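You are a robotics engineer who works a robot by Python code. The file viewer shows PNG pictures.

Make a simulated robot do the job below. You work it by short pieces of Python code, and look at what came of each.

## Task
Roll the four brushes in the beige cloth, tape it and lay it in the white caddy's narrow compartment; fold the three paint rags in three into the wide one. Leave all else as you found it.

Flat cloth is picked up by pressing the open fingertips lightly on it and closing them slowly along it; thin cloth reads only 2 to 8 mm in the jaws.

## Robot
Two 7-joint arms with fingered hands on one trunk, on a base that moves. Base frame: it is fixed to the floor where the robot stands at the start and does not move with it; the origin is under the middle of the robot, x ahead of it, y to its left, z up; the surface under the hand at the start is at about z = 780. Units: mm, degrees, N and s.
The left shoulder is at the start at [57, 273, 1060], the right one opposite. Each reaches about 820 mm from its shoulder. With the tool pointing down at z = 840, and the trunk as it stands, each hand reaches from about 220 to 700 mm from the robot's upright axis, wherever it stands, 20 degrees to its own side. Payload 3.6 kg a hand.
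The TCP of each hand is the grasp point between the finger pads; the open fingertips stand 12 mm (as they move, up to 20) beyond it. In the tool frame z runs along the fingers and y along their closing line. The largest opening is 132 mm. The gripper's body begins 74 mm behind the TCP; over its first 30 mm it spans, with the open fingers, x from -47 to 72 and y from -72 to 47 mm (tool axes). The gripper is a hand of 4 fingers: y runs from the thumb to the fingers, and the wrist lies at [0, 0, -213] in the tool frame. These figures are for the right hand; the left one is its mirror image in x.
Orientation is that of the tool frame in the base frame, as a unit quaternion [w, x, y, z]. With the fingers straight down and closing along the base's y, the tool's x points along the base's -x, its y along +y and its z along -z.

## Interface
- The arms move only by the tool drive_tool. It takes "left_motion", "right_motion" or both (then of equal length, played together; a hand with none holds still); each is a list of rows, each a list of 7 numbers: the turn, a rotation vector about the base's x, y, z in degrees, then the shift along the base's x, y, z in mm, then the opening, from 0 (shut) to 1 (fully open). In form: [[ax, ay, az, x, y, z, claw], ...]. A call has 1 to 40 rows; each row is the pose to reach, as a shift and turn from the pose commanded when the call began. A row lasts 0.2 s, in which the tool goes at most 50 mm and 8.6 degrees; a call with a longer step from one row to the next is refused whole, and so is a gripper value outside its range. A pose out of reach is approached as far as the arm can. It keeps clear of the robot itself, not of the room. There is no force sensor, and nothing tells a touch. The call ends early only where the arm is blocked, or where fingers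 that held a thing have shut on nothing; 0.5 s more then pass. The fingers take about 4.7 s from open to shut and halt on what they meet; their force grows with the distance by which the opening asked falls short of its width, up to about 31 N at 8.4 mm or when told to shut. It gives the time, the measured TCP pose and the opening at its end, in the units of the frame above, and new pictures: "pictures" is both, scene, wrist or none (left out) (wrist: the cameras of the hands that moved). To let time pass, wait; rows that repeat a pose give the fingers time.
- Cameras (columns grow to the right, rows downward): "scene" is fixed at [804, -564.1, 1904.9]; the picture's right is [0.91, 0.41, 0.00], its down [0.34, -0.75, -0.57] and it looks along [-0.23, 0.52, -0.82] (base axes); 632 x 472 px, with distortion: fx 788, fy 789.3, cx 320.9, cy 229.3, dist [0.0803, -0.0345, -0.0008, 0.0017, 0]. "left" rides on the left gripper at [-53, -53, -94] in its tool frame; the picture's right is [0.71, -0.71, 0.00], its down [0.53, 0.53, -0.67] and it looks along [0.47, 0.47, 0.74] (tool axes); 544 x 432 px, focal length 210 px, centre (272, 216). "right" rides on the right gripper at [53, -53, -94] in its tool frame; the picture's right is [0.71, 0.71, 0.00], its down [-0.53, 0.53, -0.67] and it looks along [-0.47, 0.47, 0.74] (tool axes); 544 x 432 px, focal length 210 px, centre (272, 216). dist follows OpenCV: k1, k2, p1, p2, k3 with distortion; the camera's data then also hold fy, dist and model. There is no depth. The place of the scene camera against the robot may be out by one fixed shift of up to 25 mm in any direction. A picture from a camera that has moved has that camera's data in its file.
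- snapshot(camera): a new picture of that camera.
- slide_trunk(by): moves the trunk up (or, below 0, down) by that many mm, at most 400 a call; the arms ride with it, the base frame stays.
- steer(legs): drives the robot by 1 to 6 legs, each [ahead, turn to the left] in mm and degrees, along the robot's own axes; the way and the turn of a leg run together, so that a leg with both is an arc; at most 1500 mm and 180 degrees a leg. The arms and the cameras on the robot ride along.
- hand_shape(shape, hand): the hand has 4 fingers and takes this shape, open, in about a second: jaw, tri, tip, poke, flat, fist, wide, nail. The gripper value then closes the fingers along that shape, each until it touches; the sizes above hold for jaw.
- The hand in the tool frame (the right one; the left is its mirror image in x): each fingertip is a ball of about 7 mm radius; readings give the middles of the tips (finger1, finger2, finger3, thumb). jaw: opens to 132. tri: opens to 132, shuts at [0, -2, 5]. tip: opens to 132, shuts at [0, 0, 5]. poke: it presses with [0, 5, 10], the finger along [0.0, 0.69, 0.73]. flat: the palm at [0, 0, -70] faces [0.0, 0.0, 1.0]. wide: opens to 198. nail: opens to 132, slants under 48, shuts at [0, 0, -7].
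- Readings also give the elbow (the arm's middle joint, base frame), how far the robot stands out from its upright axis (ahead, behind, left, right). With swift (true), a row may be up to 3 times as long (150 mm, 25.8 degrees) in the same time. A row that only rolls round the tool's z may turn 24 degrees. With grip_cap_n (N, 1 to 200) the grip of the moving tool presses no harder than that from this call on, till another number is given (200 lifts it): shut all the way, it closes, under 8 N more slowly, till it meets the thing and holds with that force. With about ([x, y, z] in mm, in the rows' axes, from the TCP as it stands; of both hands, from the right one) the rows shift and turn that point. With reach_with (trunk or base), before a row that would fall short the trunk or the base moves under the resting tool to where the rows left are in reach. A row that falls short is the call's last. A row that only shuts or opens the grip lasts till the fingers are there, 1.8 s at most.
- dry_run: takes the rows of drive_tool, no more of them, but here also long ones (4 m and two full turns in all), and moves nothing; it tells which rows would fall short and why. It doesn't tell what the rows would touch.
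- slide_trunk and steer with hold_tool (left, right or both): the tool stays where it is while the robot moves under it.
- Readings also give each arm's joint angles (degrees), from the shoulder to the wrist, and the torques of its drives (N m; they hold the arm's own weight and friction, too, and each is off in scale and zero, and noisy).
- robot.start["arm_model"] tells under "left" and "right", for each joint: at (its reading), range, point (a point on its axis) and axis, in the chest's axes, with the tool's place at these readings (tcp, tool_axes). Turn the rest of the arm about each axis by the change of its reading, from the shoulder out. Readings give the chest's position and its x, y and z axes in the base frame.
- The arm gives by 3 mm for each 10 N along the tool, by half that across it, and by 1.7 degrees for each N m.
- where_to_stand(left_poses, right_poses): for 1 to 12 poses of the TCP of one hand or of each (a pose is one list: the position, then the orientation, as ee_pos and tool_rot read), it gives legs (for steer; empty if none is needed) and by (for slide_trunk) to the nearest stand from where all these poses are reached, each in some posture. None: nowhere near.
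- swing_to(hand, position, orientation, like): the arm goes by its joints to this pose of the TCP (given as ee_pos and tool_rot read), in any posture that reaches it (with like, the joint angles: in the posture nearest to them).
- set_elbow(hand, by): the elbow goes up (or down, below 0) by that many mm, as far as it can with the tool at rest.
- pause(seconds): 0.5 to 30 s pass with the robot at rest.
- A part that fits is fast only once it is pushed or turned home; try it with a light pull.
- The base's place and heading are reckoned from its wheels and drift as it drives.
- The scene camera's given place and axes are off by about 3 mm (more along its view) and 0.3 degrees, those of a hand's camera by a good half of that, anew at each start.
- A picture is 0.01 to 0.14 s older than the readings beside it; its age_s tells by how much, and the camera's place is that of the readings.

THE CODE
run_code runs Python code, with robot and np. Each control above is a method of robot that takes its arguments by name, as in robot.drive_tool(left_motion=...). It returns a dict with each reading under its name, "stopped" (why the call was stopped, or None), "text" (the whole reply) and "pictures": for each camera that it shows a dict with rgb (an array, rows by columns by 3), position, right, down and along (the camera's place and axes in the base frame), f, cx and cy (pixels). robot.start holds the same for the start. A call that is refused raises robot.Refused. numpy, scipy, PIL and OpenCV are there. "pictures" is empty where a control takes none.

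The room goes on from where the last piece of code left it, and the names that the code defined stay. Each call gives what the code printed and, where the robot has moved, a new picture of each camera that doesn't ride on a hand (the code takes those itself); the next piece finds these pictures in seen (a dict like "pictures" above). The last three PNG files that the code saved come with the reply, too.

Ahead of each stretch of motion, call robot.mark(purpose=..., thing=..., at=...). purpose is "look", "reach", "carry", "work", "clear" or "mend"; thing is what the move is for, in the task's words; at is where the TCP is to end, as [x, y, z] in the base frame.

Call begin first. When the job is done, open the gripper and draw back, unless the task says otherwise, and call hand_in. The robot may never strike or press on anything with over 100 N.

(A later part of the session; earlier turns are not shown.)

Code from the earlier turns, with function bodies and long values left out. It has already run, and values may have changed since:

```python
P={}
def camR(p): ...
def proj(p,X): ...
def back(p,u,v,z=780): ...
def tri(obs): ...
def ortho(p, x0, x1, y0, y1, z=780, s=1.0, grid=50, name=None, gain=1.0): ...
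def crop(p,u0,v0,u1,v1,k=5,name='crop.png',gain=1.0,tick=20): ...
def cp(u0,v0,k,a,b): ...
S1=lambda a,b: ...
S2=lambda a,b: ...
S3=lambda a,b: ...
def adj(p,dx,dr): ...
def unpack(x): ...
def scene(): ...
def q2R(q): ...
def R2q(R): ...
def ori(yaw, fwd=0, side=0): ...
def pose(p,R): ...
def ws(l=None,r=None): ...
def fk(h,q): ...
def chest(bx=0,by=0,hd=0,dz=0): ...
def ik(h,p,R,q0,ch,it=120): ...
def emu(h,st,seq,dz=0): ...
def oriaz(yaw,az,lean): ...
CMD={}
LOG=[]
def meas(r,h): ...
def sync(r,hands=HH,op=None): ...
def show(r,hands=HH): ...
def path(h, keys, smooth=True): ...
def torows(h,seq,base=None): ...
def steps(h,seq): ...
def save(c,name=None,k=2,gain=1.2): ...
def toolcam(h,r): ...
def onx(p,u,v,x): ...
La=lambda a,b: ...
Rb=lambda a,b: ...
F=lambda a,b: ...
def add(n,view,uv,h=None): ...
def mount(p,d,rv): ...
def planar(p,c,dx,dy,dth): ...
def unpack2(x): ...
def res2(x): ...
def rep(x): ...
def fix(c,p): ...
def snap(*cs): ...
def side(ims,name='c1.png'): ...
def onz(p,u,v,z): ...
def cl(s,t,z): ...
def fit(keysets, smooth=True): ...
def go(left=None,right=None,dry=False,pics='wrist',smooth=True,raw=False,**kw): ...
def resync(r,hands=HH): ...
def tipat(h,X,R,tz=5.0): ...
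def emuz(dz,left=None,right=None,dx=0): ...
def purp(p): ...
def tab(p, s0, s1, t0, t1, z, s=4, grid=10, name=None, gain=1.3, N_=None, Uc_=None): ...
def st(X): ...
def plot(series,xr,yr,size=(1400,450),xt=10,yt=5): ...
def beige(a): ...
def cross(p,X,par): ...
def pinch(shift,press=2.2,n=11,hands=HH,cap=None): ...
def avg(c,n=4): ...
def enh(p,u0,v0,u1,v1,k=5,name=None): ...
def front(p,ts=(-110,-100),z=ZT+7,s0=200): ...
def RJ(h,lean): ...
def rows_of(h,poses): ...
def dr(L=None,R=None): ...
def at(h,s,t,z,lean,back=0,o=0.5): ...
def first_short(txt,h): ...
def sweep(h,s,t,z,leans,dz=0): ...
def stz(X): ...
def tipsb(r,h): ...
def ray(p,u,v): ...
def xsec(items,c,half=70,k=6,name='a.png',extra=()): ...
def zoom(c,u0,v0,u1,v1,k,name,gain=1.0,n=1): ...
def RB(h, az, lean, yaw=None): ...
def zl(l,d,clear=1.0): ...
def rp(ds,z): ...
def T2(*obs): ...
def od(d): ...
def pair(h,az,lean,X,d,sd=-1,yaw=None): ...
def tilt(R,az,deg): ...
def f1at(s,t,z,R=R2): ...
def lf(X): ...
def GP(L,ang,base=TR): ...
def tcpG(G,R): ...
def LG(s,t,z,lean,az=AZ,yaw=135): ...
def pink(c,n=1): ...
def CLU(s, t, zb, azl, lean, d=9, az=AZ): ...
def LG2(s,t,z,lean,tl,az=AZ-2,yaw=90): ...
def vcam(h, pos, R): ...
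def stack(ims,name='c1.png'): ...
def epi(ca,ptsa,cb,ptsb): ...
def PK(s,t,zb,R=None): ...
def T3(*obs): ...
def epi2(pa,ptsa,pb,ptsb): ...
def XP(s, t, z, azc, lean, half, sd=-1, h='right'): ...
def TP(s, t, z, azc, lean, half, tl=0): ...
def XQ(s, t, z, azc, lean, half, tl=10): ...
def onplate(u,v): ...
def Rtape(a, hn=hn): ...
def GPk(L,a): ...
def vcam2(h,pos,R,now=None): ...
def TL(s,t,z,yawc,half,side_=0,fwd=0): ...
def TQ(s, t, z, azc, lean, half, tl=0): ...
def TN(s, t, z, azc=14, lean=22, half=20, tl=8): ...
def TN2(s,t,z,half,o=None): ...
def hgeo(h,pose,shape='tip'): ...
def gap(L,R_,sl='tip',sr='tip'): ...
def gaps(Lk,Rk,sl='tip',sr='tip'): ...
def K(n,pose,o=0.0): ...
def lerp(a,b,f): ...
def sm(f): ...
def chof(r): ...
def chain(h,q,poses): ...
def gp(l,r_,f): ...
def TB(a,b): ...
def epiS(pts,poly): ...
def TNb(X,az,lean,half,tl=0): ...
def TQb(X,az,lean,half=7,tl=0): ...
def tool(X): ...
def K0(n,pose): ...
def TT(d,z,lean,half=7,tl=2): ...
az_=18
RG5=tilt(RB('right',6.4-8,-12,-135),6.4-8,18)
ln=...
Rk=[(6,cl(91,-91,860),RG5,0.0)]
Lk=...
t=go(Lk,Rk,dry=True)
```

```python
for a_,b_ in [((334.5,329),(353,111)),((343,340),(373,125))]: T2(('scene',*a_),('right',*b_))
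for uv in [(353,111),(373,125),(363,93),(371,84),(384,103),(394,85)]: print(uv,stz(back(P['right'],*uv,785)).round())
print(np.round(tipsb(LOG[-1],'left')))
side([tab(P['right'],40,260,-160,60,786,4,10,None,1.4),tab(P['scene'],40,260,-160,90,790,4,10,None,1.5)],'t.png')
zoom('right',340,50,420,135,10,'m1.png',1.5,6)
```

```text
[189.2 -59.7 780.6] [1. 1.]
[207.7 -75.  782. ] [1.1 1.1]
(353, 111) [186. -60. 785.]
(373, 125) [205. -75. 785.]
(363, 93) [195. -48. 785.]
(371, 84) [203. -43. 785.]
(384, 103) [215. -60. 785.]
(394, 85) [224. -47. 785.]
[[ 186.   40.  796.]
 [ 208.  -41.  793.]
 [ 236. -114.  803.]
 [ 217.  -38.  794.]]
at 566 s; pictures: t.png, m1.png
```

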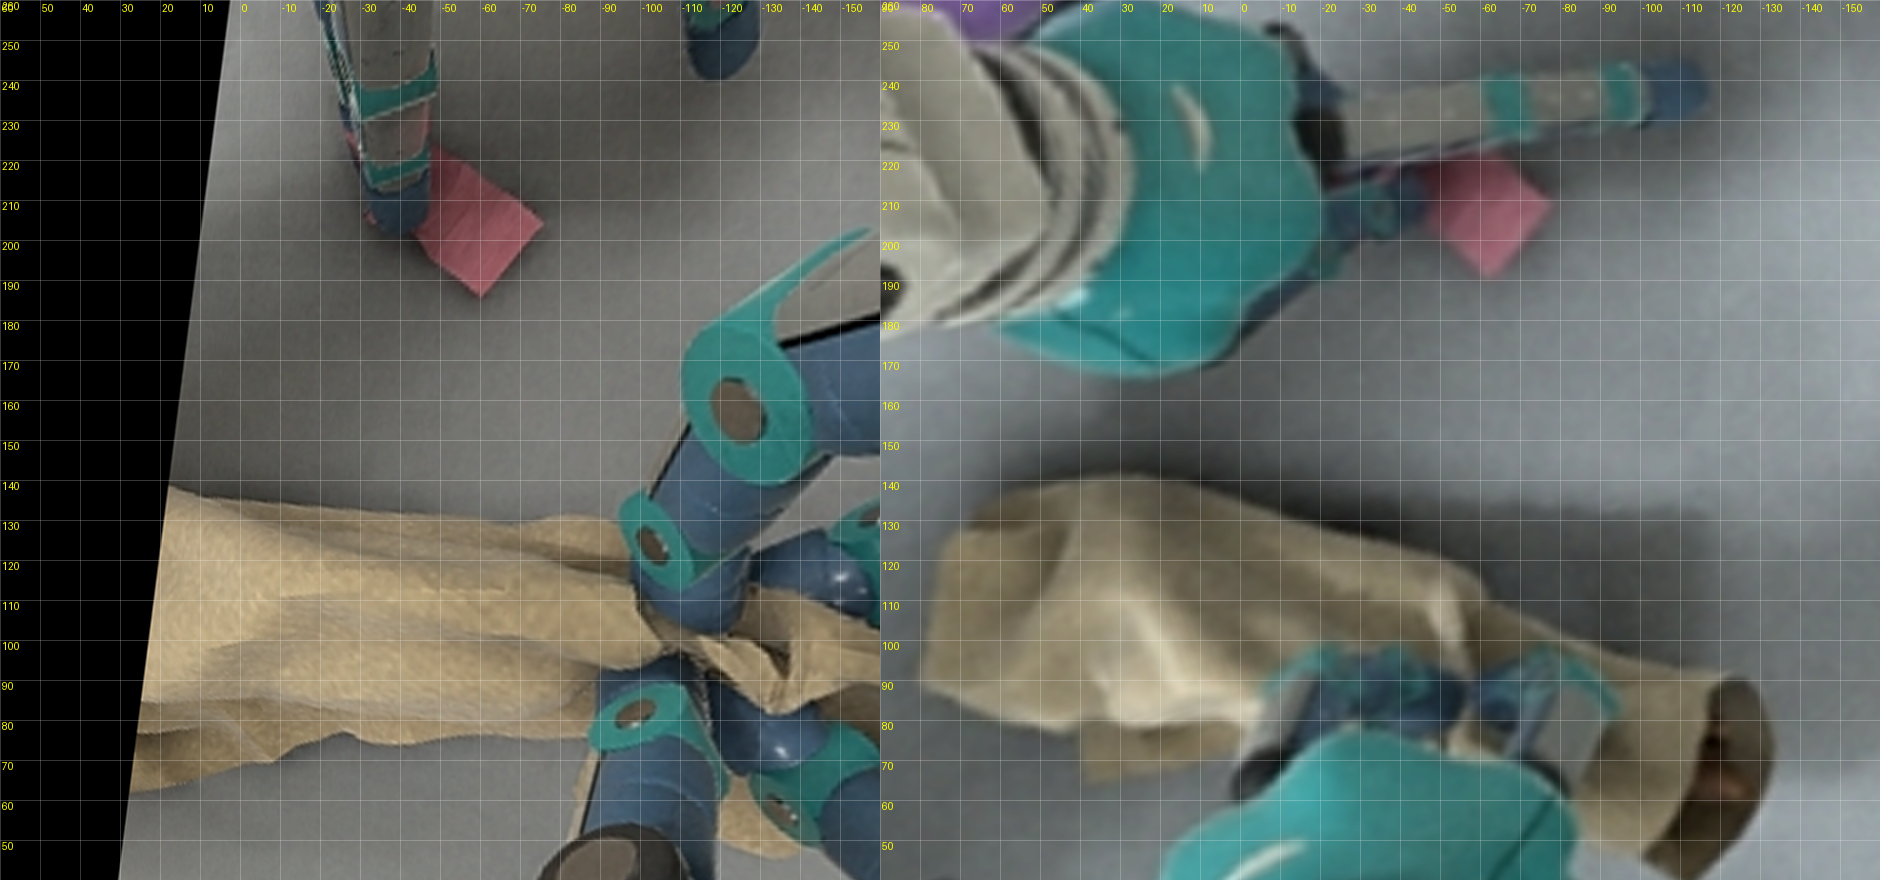

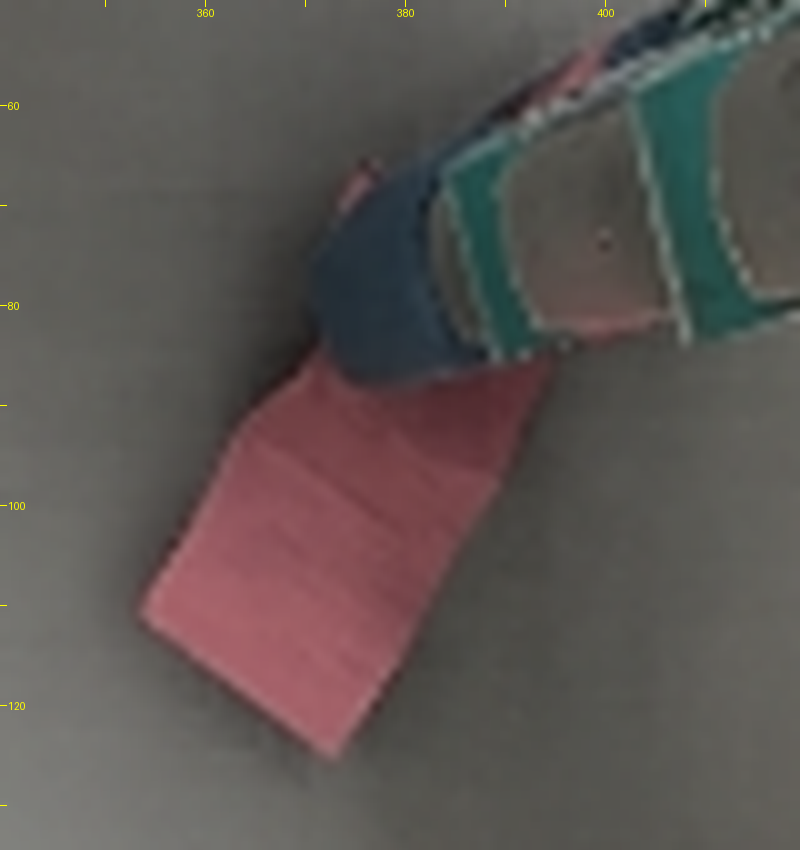

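```python
Lk=[K0(6,TQ(197,-44,798,-17,-5,7,5))]
t=go(Lk,None,dry=True); gaps(Lk,[(1,CMD['right'][0],CMD['right'][1],0.08)],'tip','jaw')
if t.startswith('every'):
    robot.mark(purpose="carry",thing="tape",at=[float(x) for x in Lk[-1][1]])
    r=go(Lk,None); snap()
    for uv in [(353,111)]: pass
    side([tab(P['right'],120,260,-130,10,784,6,10,None,1.4),tab(P['scene'],120,260,-130,10,784,6,10,None,1.5)],'t.png')
```

```text
6 rows {'left': (np.float64(2.6), np.float64(5.8))}
every row is in reach
left fingertips at the last pose, as now bent (base frame): [[630.0, 71.0, 794.0], [612.0, -10.0, 794.0], [601.0, -87.0, 807.0], [622.0, -12.0, 795.0]]
[55.9, 55.0, 54.8, 52.5, 49.5, 46.4]
t 567.8 stopped None
left pos [615.9 -10.1 803.3] d [0.7 0.  0.3] rot err [-0.2  0.3  0.1] w 0.0 q [115.   7. -85.  47. -65.  87.  42.] tq [14.69, 5.47, 3.21, -2.23, 0.24, -0.02, 0.16]
   tips [[-83.3, -0.1, 1.4], [-0.1, 2.9, 9.3], [78.3, -0.1, 2.8], [0.7, -7.6, 7.4]]
at 568 s; pictures: scene, t.png
```

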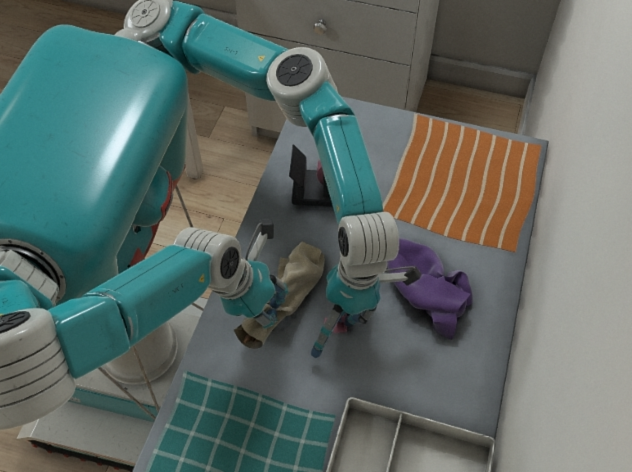

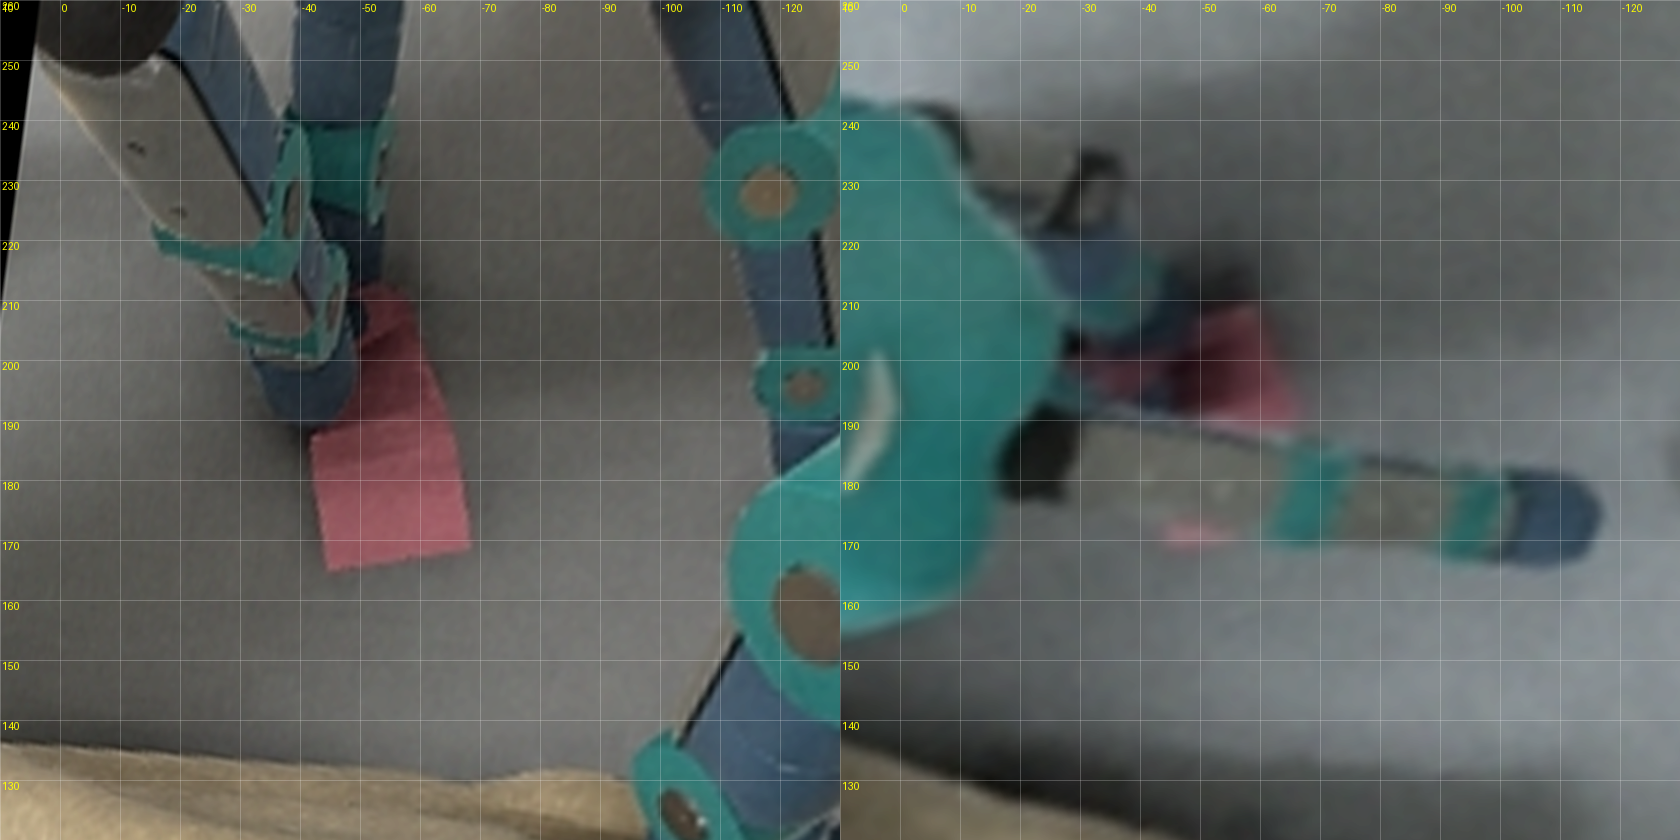

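```python
Lk=[(5,*TN(198,-42,797.5,-15,2,20,4)),(4,*TN(222,-37,800,-12,6,22,3)),(3,*TN(222,-25,835,-12,4,22,3)),(6,*TN(188,70,862,-12,-10,22,3))]
t=go(Lk,None,dry=True)
if t.startswith('every'):
    robot.mark(purpose="clear",thing="tape",at=[float(x) for x in Lk[-1][1]])
    r=go(Lk,None); snap()
    side([tab(P['right'],120,260,-130,10,784,6,10,None,1.4),tab(P['scene'],120,260,-130,10,784,6,10,None,1.5)],'t.png')
    zoom('left',140,100,440,330,4,'m1.png',1.3,4)
```

```text
18 rows {'left': (np.float64(24.3), np.float64(2.3))}
every row is in reach
left fingertips at the last pose, as now bent (base frame): [[624.0, 182.0, 857.0], [611.0, 100.0, 854.0], [608.0, 22.0, 864.0], [621.0, 99.0, 854.0]]
t 571.9 stopped None
left pos [615.2  99.5 862.9] d [-0.3 -0.2 -0.2] rot err [ 0.1  0.1 -0.2] w 29.6 q [116.  24. -84.  58. -62.  97.  43.] tq [15.63, 4.53, 4.53, -1.75, 0.2, 0.18, 0.09]
   tips [[-93.4, 0.2, -7.2], [0.3, 21.4, 4.7], [95.9, -0.3, -8.1], [-0.5, -21.7, 4.6]]
at 573 s; pictures: scene, t.png, m1.png
```

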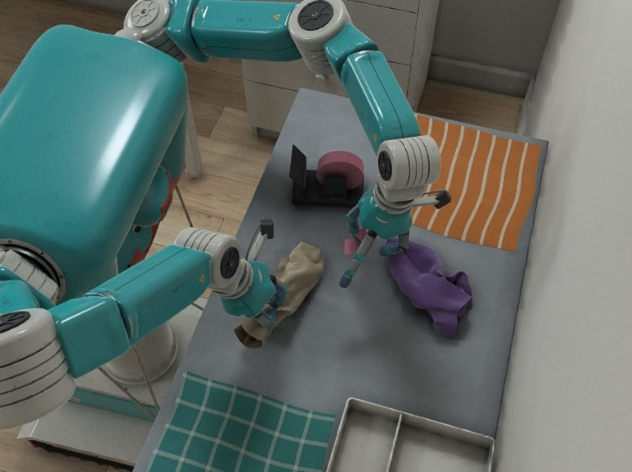

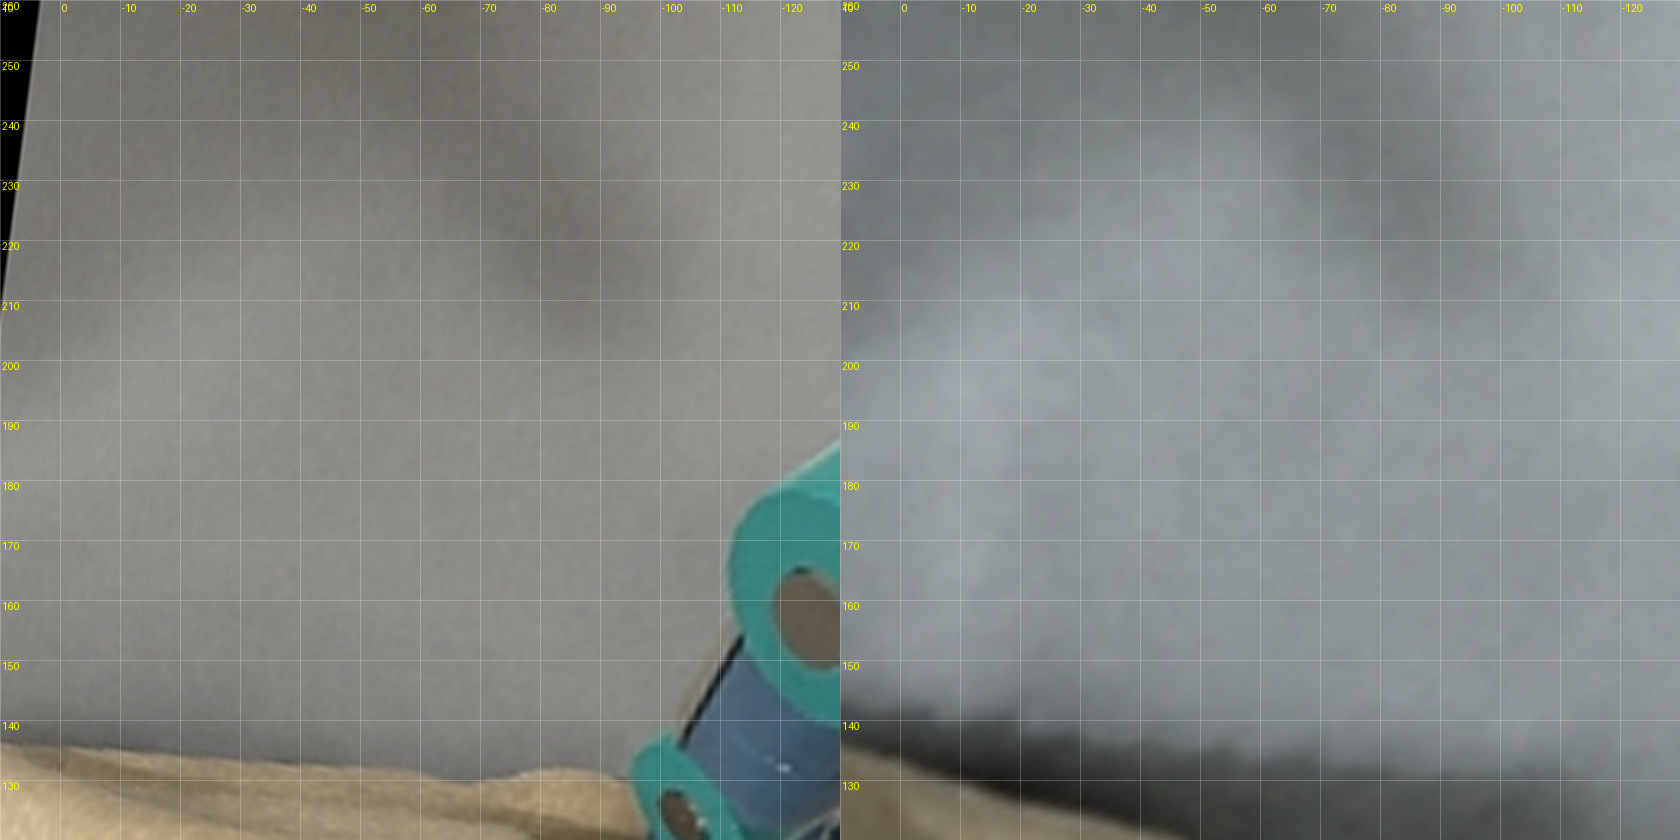

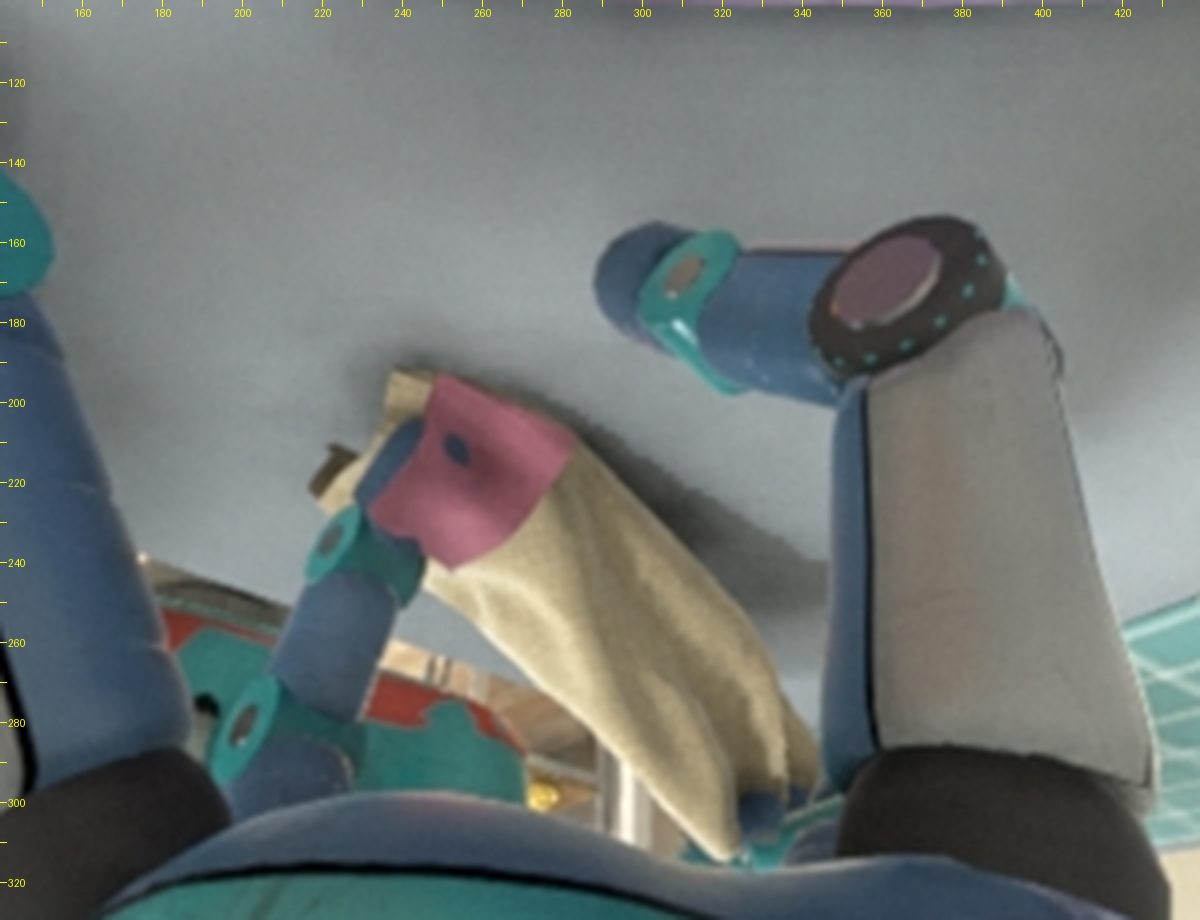

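```python
a=zoom('scene',330,210,390,270,14,None,1.5,10); b=zoom('left',215,175,300,260,10,None,1.4,8)
side([a,b],'m3.png')
zoom('right',300,0,544,160,4,'m1.png',1.5,4)
```

```text
at 574 s; pictures: m3.png, m1.png
```

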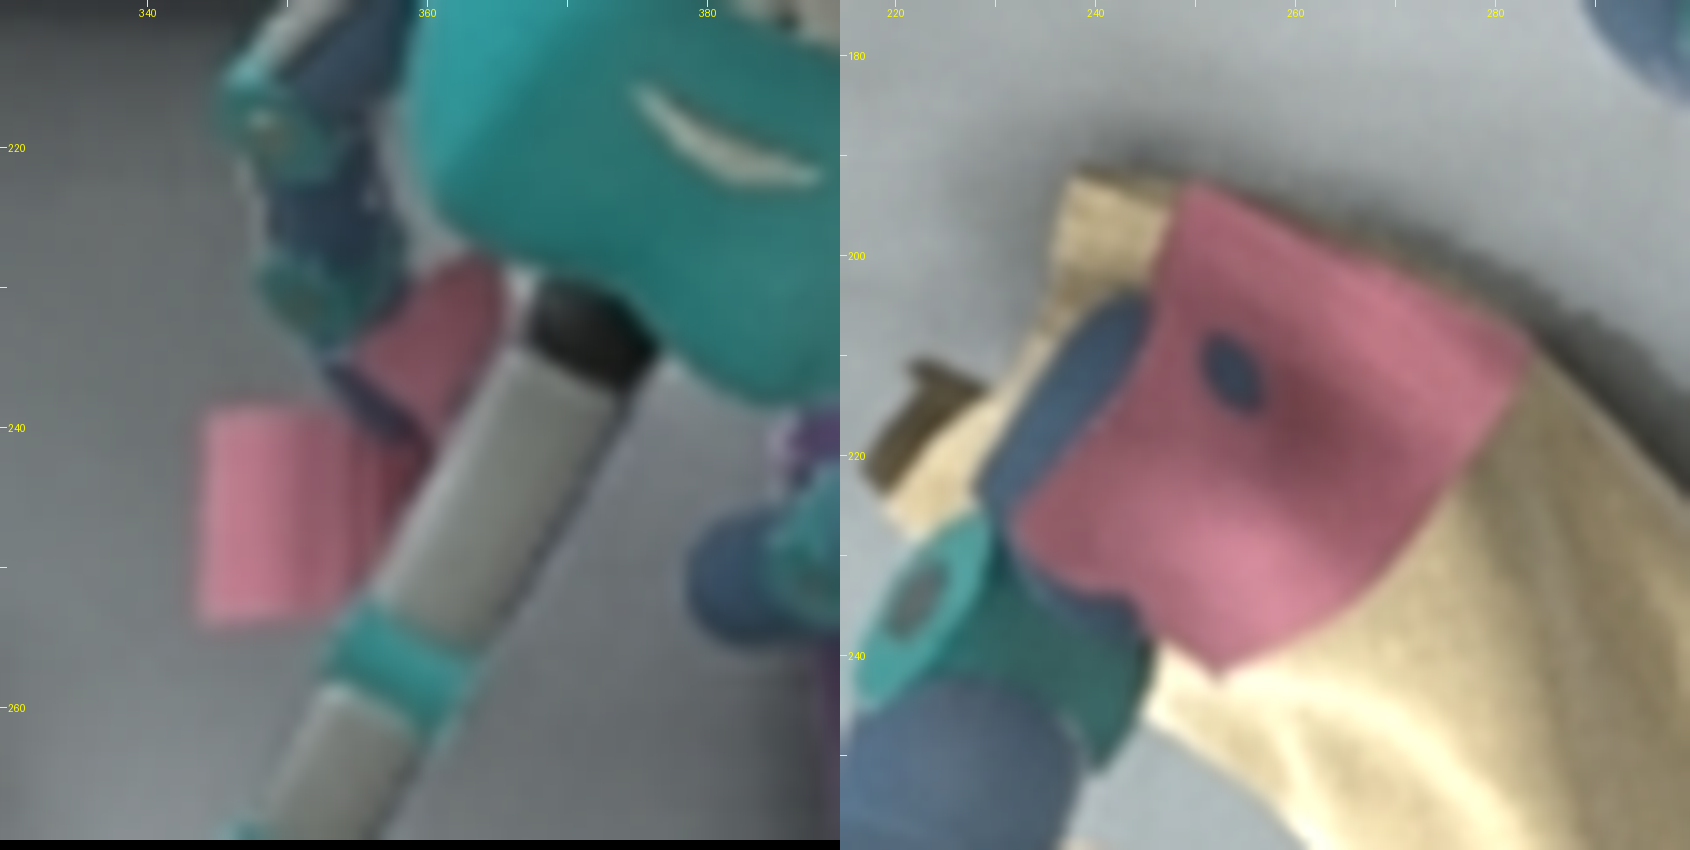

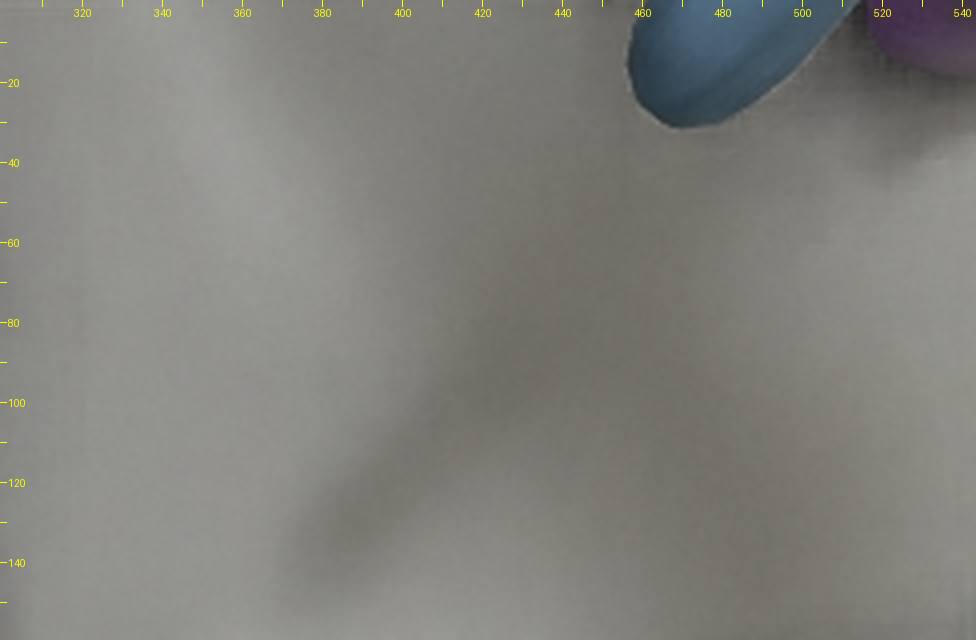

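```python
def RP(s,t,z,yaw,lean,tl):
    return (cl(s,t,z),tilt(RB('right',6.4+yaw,lean,-135),6.4+yaw,tl))
Rk=[(5,*RP(135,-92,862,4,-32,18),0.0),(5,*RP(168,-86,852,14,-52,18),0.0),(3,*RP(158,-88,836,12,-56,16),0.0),(3,*RP(140,-90,820,9,-55,12),0.0),(4,*RP(116,-92,807,5,-46,6),0.0)]
pc=TQ(222,78,868,-12,-6,7,3)
Lk=[(8,pc[0],pc[1],0.0),(6,pc[0],pc[1],0.0),(6,*TQ(226,30,850,-10,-4,7,3)[:2],0.0)]
gaps(Lk,[(k[0],k[1],k[2],0.08) for k in Rk],'tip','jaw'); t=go(Lk,Rk,dry=True)
X,rr=hgeo('right',(Rk[-1][1],Rk[-1][2],0.08),'jaw'); print((X[:,2]-rr).min())
ch=chof(LOG[-1]); 
for o in chain('right',LOG[-1]['right_joint angles'],[(k[1],k[2]) for k in Rk]): print(o)
```

```text
[81.0, 78.3, 75.4, 72.4, 69.6, 66.6, 73.5, 69.5, 66.8, 66.6, 68.1, 71.2, 74.9, 78.7, 82.3, 83.8, 83.2, 82.4, 82.3, 83.7]
20 rows {'left': (np.float64(12.7), np.float64(0.5)), 'right': (np.float64(9.8), np.float64(4.0))}
right hand would fall short: row 12, 13, 14, 15, 16, 17, 18, 19, 20 (row 12: joint 4, 6 at its end (1 is at the shoulder); short by 6.0 mm and 1.0 degrees; the last pose is in reach with the trunk moved by 100.0 mm; with reach_with the robot looks for a place from which the rows are in reach)
left fingertips at the last pose, as now bent (base frame): [[642.0, 160.0, 857.0], [614.0, 68.0, 851.0], [631.0, -28.0, 868.0], [657.0, 65.0, 848.0]]
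right fingertips at the last pose, as now bent (base frame): [[545.0, -60.0, 809.0], [550.0, -73.0, 808.0], [540.0, -71.0, 801.0], [537.0, -60.0, 800.0]]
789.1169339981119
([149, 66, -127, 140, 71, -38, 160], 0.0, [418.0, -379.0, 1193.0])
([127, 69, -113, 142, 36, -52, 170], 12.3, [465.0, -399.0, 1123.0])
([116, 65, -105, 142, 33, -64, 170], 29.7, [492.0, -385.0, 1089.0])
([113, 58, -101, 142, 37, -76, 170], 39.4, [512.0, -354.0, 1072.0])
([119, 53, -101, 142, 53, -78, 170], 32.8, [512.0, -323.0, 1098.0])
at 574 s; pictures: scene
```

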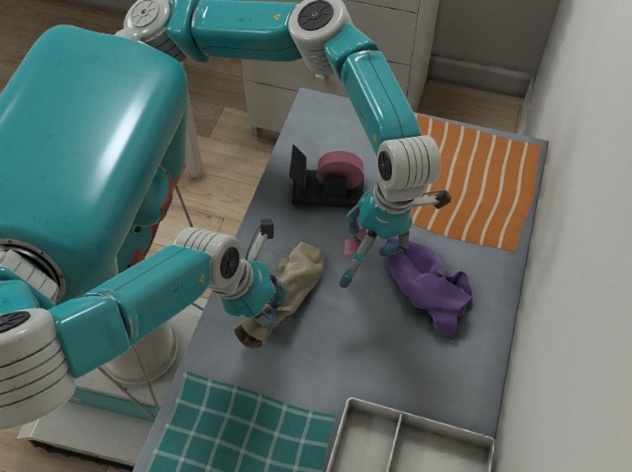

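```python
q0=LOG[-1]['right_joint angles']
for s_,z_,yw in [(170,850,14),(158,836,12),(140,820,9),(125,810,6),(112,806,4)]:
    for tl in (0,10):
        best=None; q=q0
        for ln in range(15,65,5):
            p,R_=RP(s_,-90,z_,yw,-ln,tl); q,e,el=ik('right',p,R_,q,ch)
            if e<0.5: best=(ln,q.round().astype(int).tolist())
        print(s_,z_,tl,best)
```

```text
170 850 0 (50, [142, 56, -126, 142, 43, -57, 168])
170 850 10 (45, [138, 65, -122, 140, 47, -48, 163])
158 836 0 (45, [143, 54, -126, 141, 50, -55, 169])
158 836 10 (40, [140, 63, -124, 140, 53, -46, 163])
140 820 0 (40, [143, 51, -125, 141, 56, -55, 170])
140 820 10 (35, [141, 60, -125, 141, 58, -45, 165])
125 810 0 (35, [145, 48, -126, 141, 64, -52, 170])
125 810 10 (30, [143, 57, -127, 140, 64, -43, 165])
112 806 0 (30, [148, 46, -128, 140, 72, -47, 168])
112 806 10 (25, [144, 57, -127, 139, 72, -40, 161])
at 574 s; pictures: none, as the robot has not moved
```

```python
Rk=[(5,*RP(138,-92,863,4,-28,14),0.0),(5,*RP(182,-83,853,16,-45,8),0.0),(3,*RP(170,-86,837,14,-44,4),0.0),(3,*RP(150,-89,821,10,-39,2),0.0),(4,*RP(126,-92,809,6,-32,0),0.0)]
gaps(Lk,[(k[0],k[1],k[2],0.08) for k in Rk],'tip','jaw'); t=go(Lk,Rk,dry=True)
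if t.startswith('every'):
    robot.mark(purpose="work",thing="beige cloth roll",at=[float(x) for x in Rk[-1][1]])
    r=go(Lk,Rk,grip_cap_n=15)
    if r['stopped']: resync(r)
    snap()
    side([zoom('scene',250,215,400,400,5,None,1.6,6),zoom('left',160,120,440,330,4,None,1.3,4)],'m3.png')
    zoom('right',130,0,460,300,3,'m1.png',1.5,4)
```

```text
[80.5, 77.1, 73.3, 69.3, 65.2, 60.2, 63.6, 57.1, 52.6, 51.8, 52.3, 55.1, 58.5, 61.3, 63.9, 64.7, 64.3, 64.1, 64.7, 66.7]
20 rows {'left': (np.float64(12.7), np.float64(0.5)), 'right': (np.float64(11.9), np.float64(3.9))}
every row is in reach
left fingertips at the last pose, as now bent (base frame): [[642.0, 160.0, 857.0], [614.0, 68.0, 851.0], [631.0, -28.0, 868.0], [657.0, 65.0, 848.0]]
right fingertips at the last pose, as now bent (base frame): [[555.0, -59.0, 809.0], [560.0, -71.0, 809.0], [549.0, -71.0, 803.0], [545.0, -60.0, 801.0]]
t 578.7 stopped None
left pos [636.2  66.8 855. ] d [0.6 0.3 0. ] rot err [-0.3  0.4 -0.2] w 7.8 q [116.  19. -83.  54. -66.  92.  46.] tq [15.42, 5.77, 4.05, -1.58, 0.14, 0.0, 0.14]
   tips [[-75.0, 0.1, 3.6], [-0.1, 4.2, 2.0], [81.1, -0.8, 1.5], [-0.3, -6.7, 2.6]]
right pos [549.9 -65.7 809.6] d [0.4 0.4 0.6] rot err [-0.1  0.  -0.1] w 7.8 q [ 133.   56. -112.  139.   69.  -62.  159.] tq [10.52, 1.47, 1.73, -0.14, 0.1, -0.05, 0.12]
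   tips [[8.3, -0.3, 4.4], [-0.4, 10.6, 4.8], [-7.0, 0.1, 4.4], [0.0, -10.7, 5.2]]
at 579 s; pictures: scene, m3.png, m1.png
```

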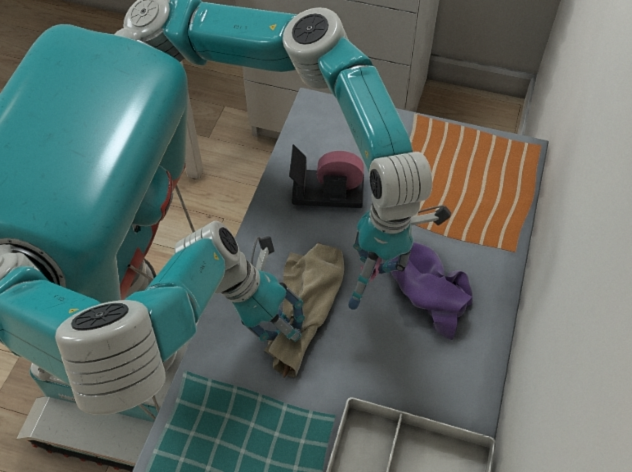

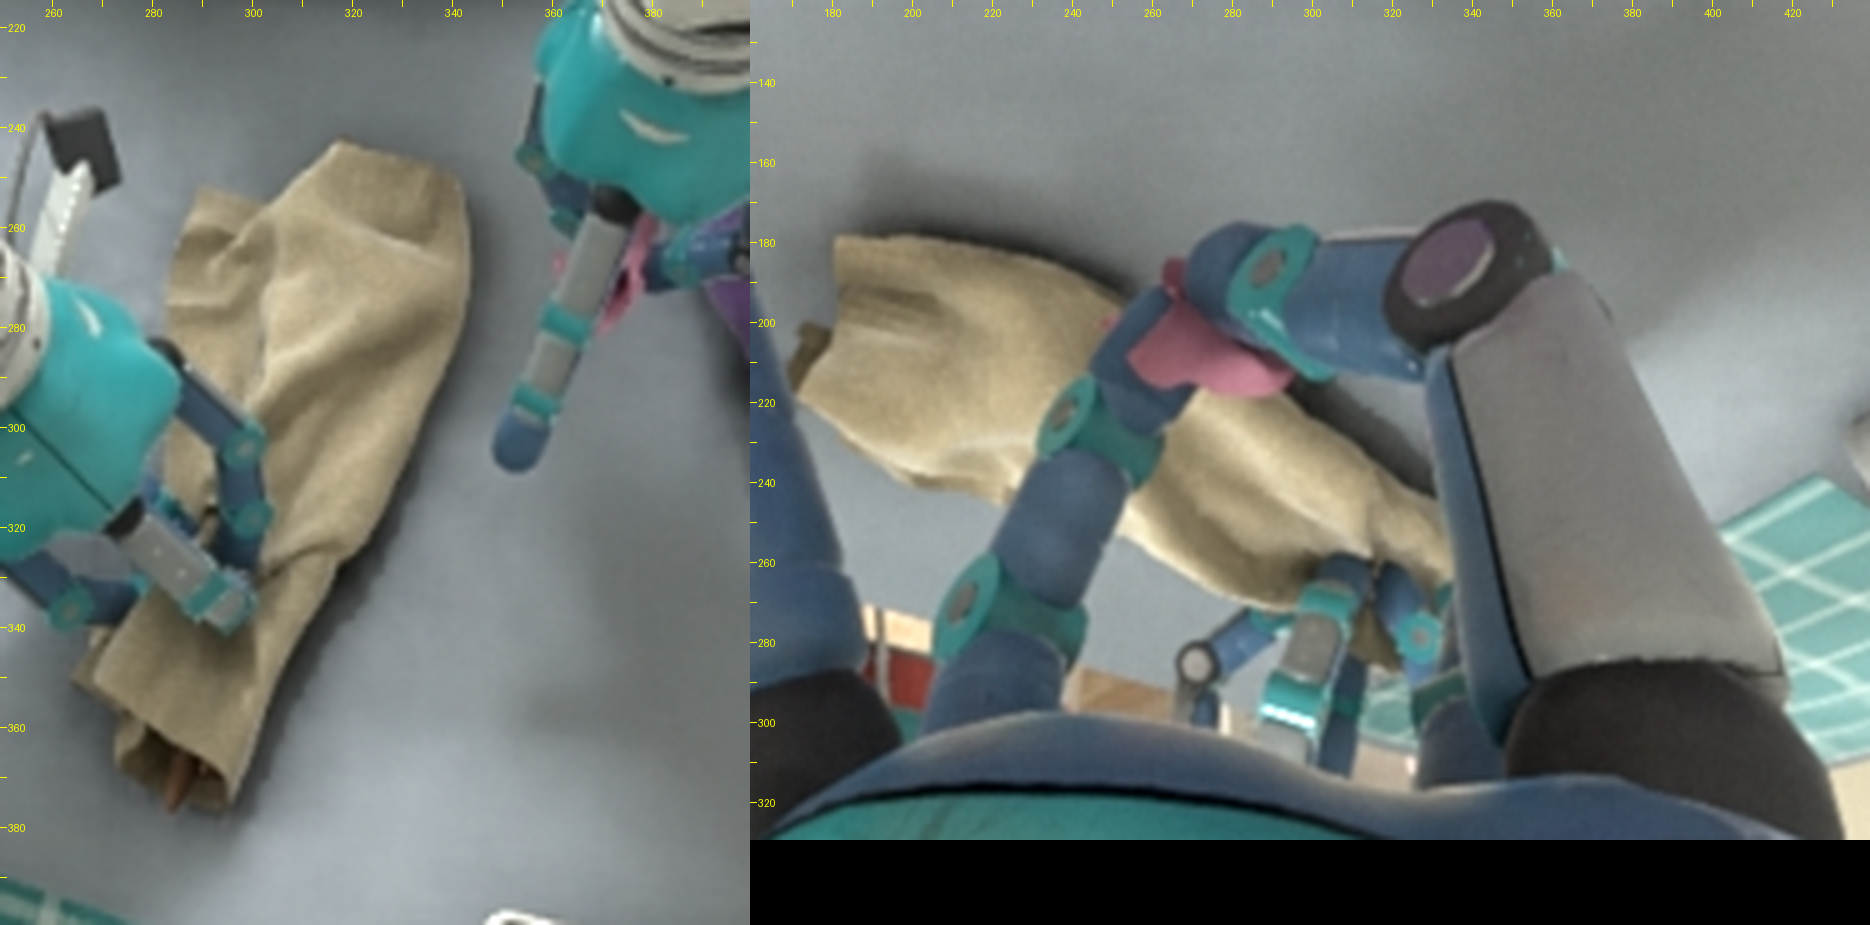

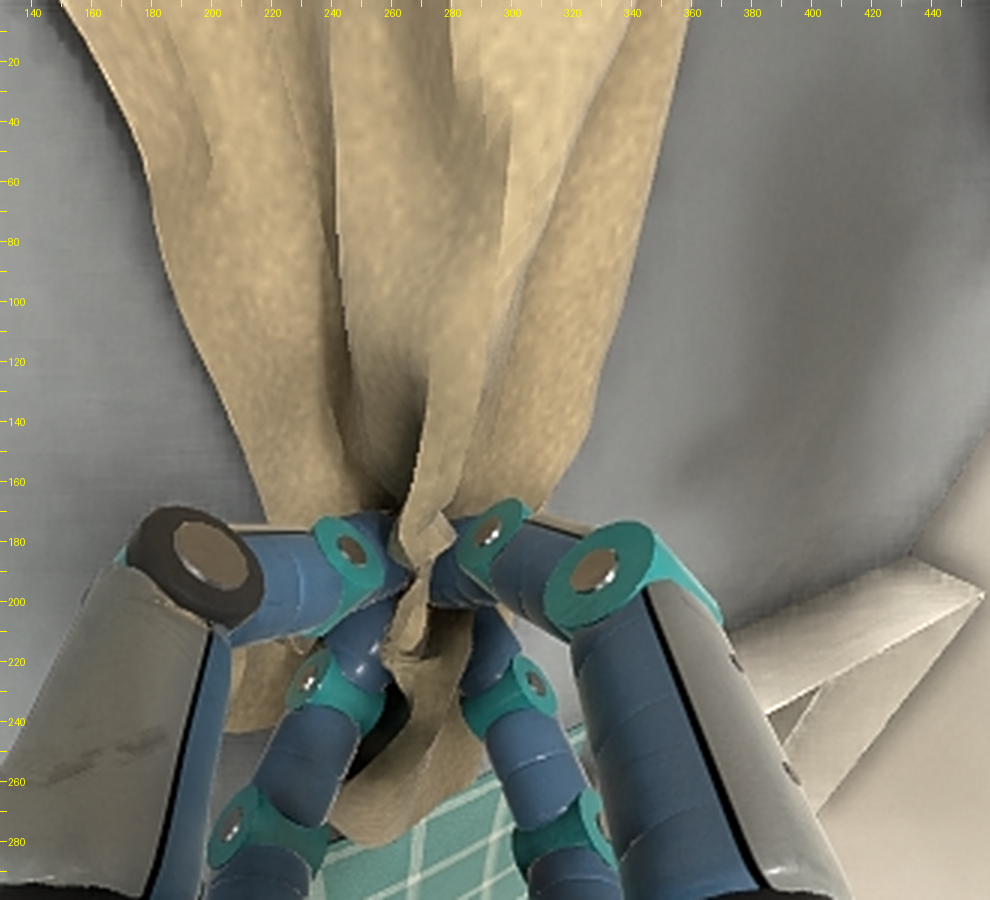

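```python
side([tab(P['right'],60,220,-180,10,786,5,10,None,1.5),tab(P['scene'],60,220,-180,80,790,4,10,None,1.6)],'t.png')
side([zoom('scene',350,245,395,295,16,None,1.6,10),zoom('left',235,165,315,235,11,None,1.4,6)],'m3.png')
zoom('right',130,0,330,260,5,'m1.png',1.7,6)
print(stz(P['right']['position']).round(),stz(P['left']['position']).round())
```

```text
[ 70. -25. 888.] [296.  78. 942.]
at 579 s; pictures: t.png, m3.png, m1.png
```

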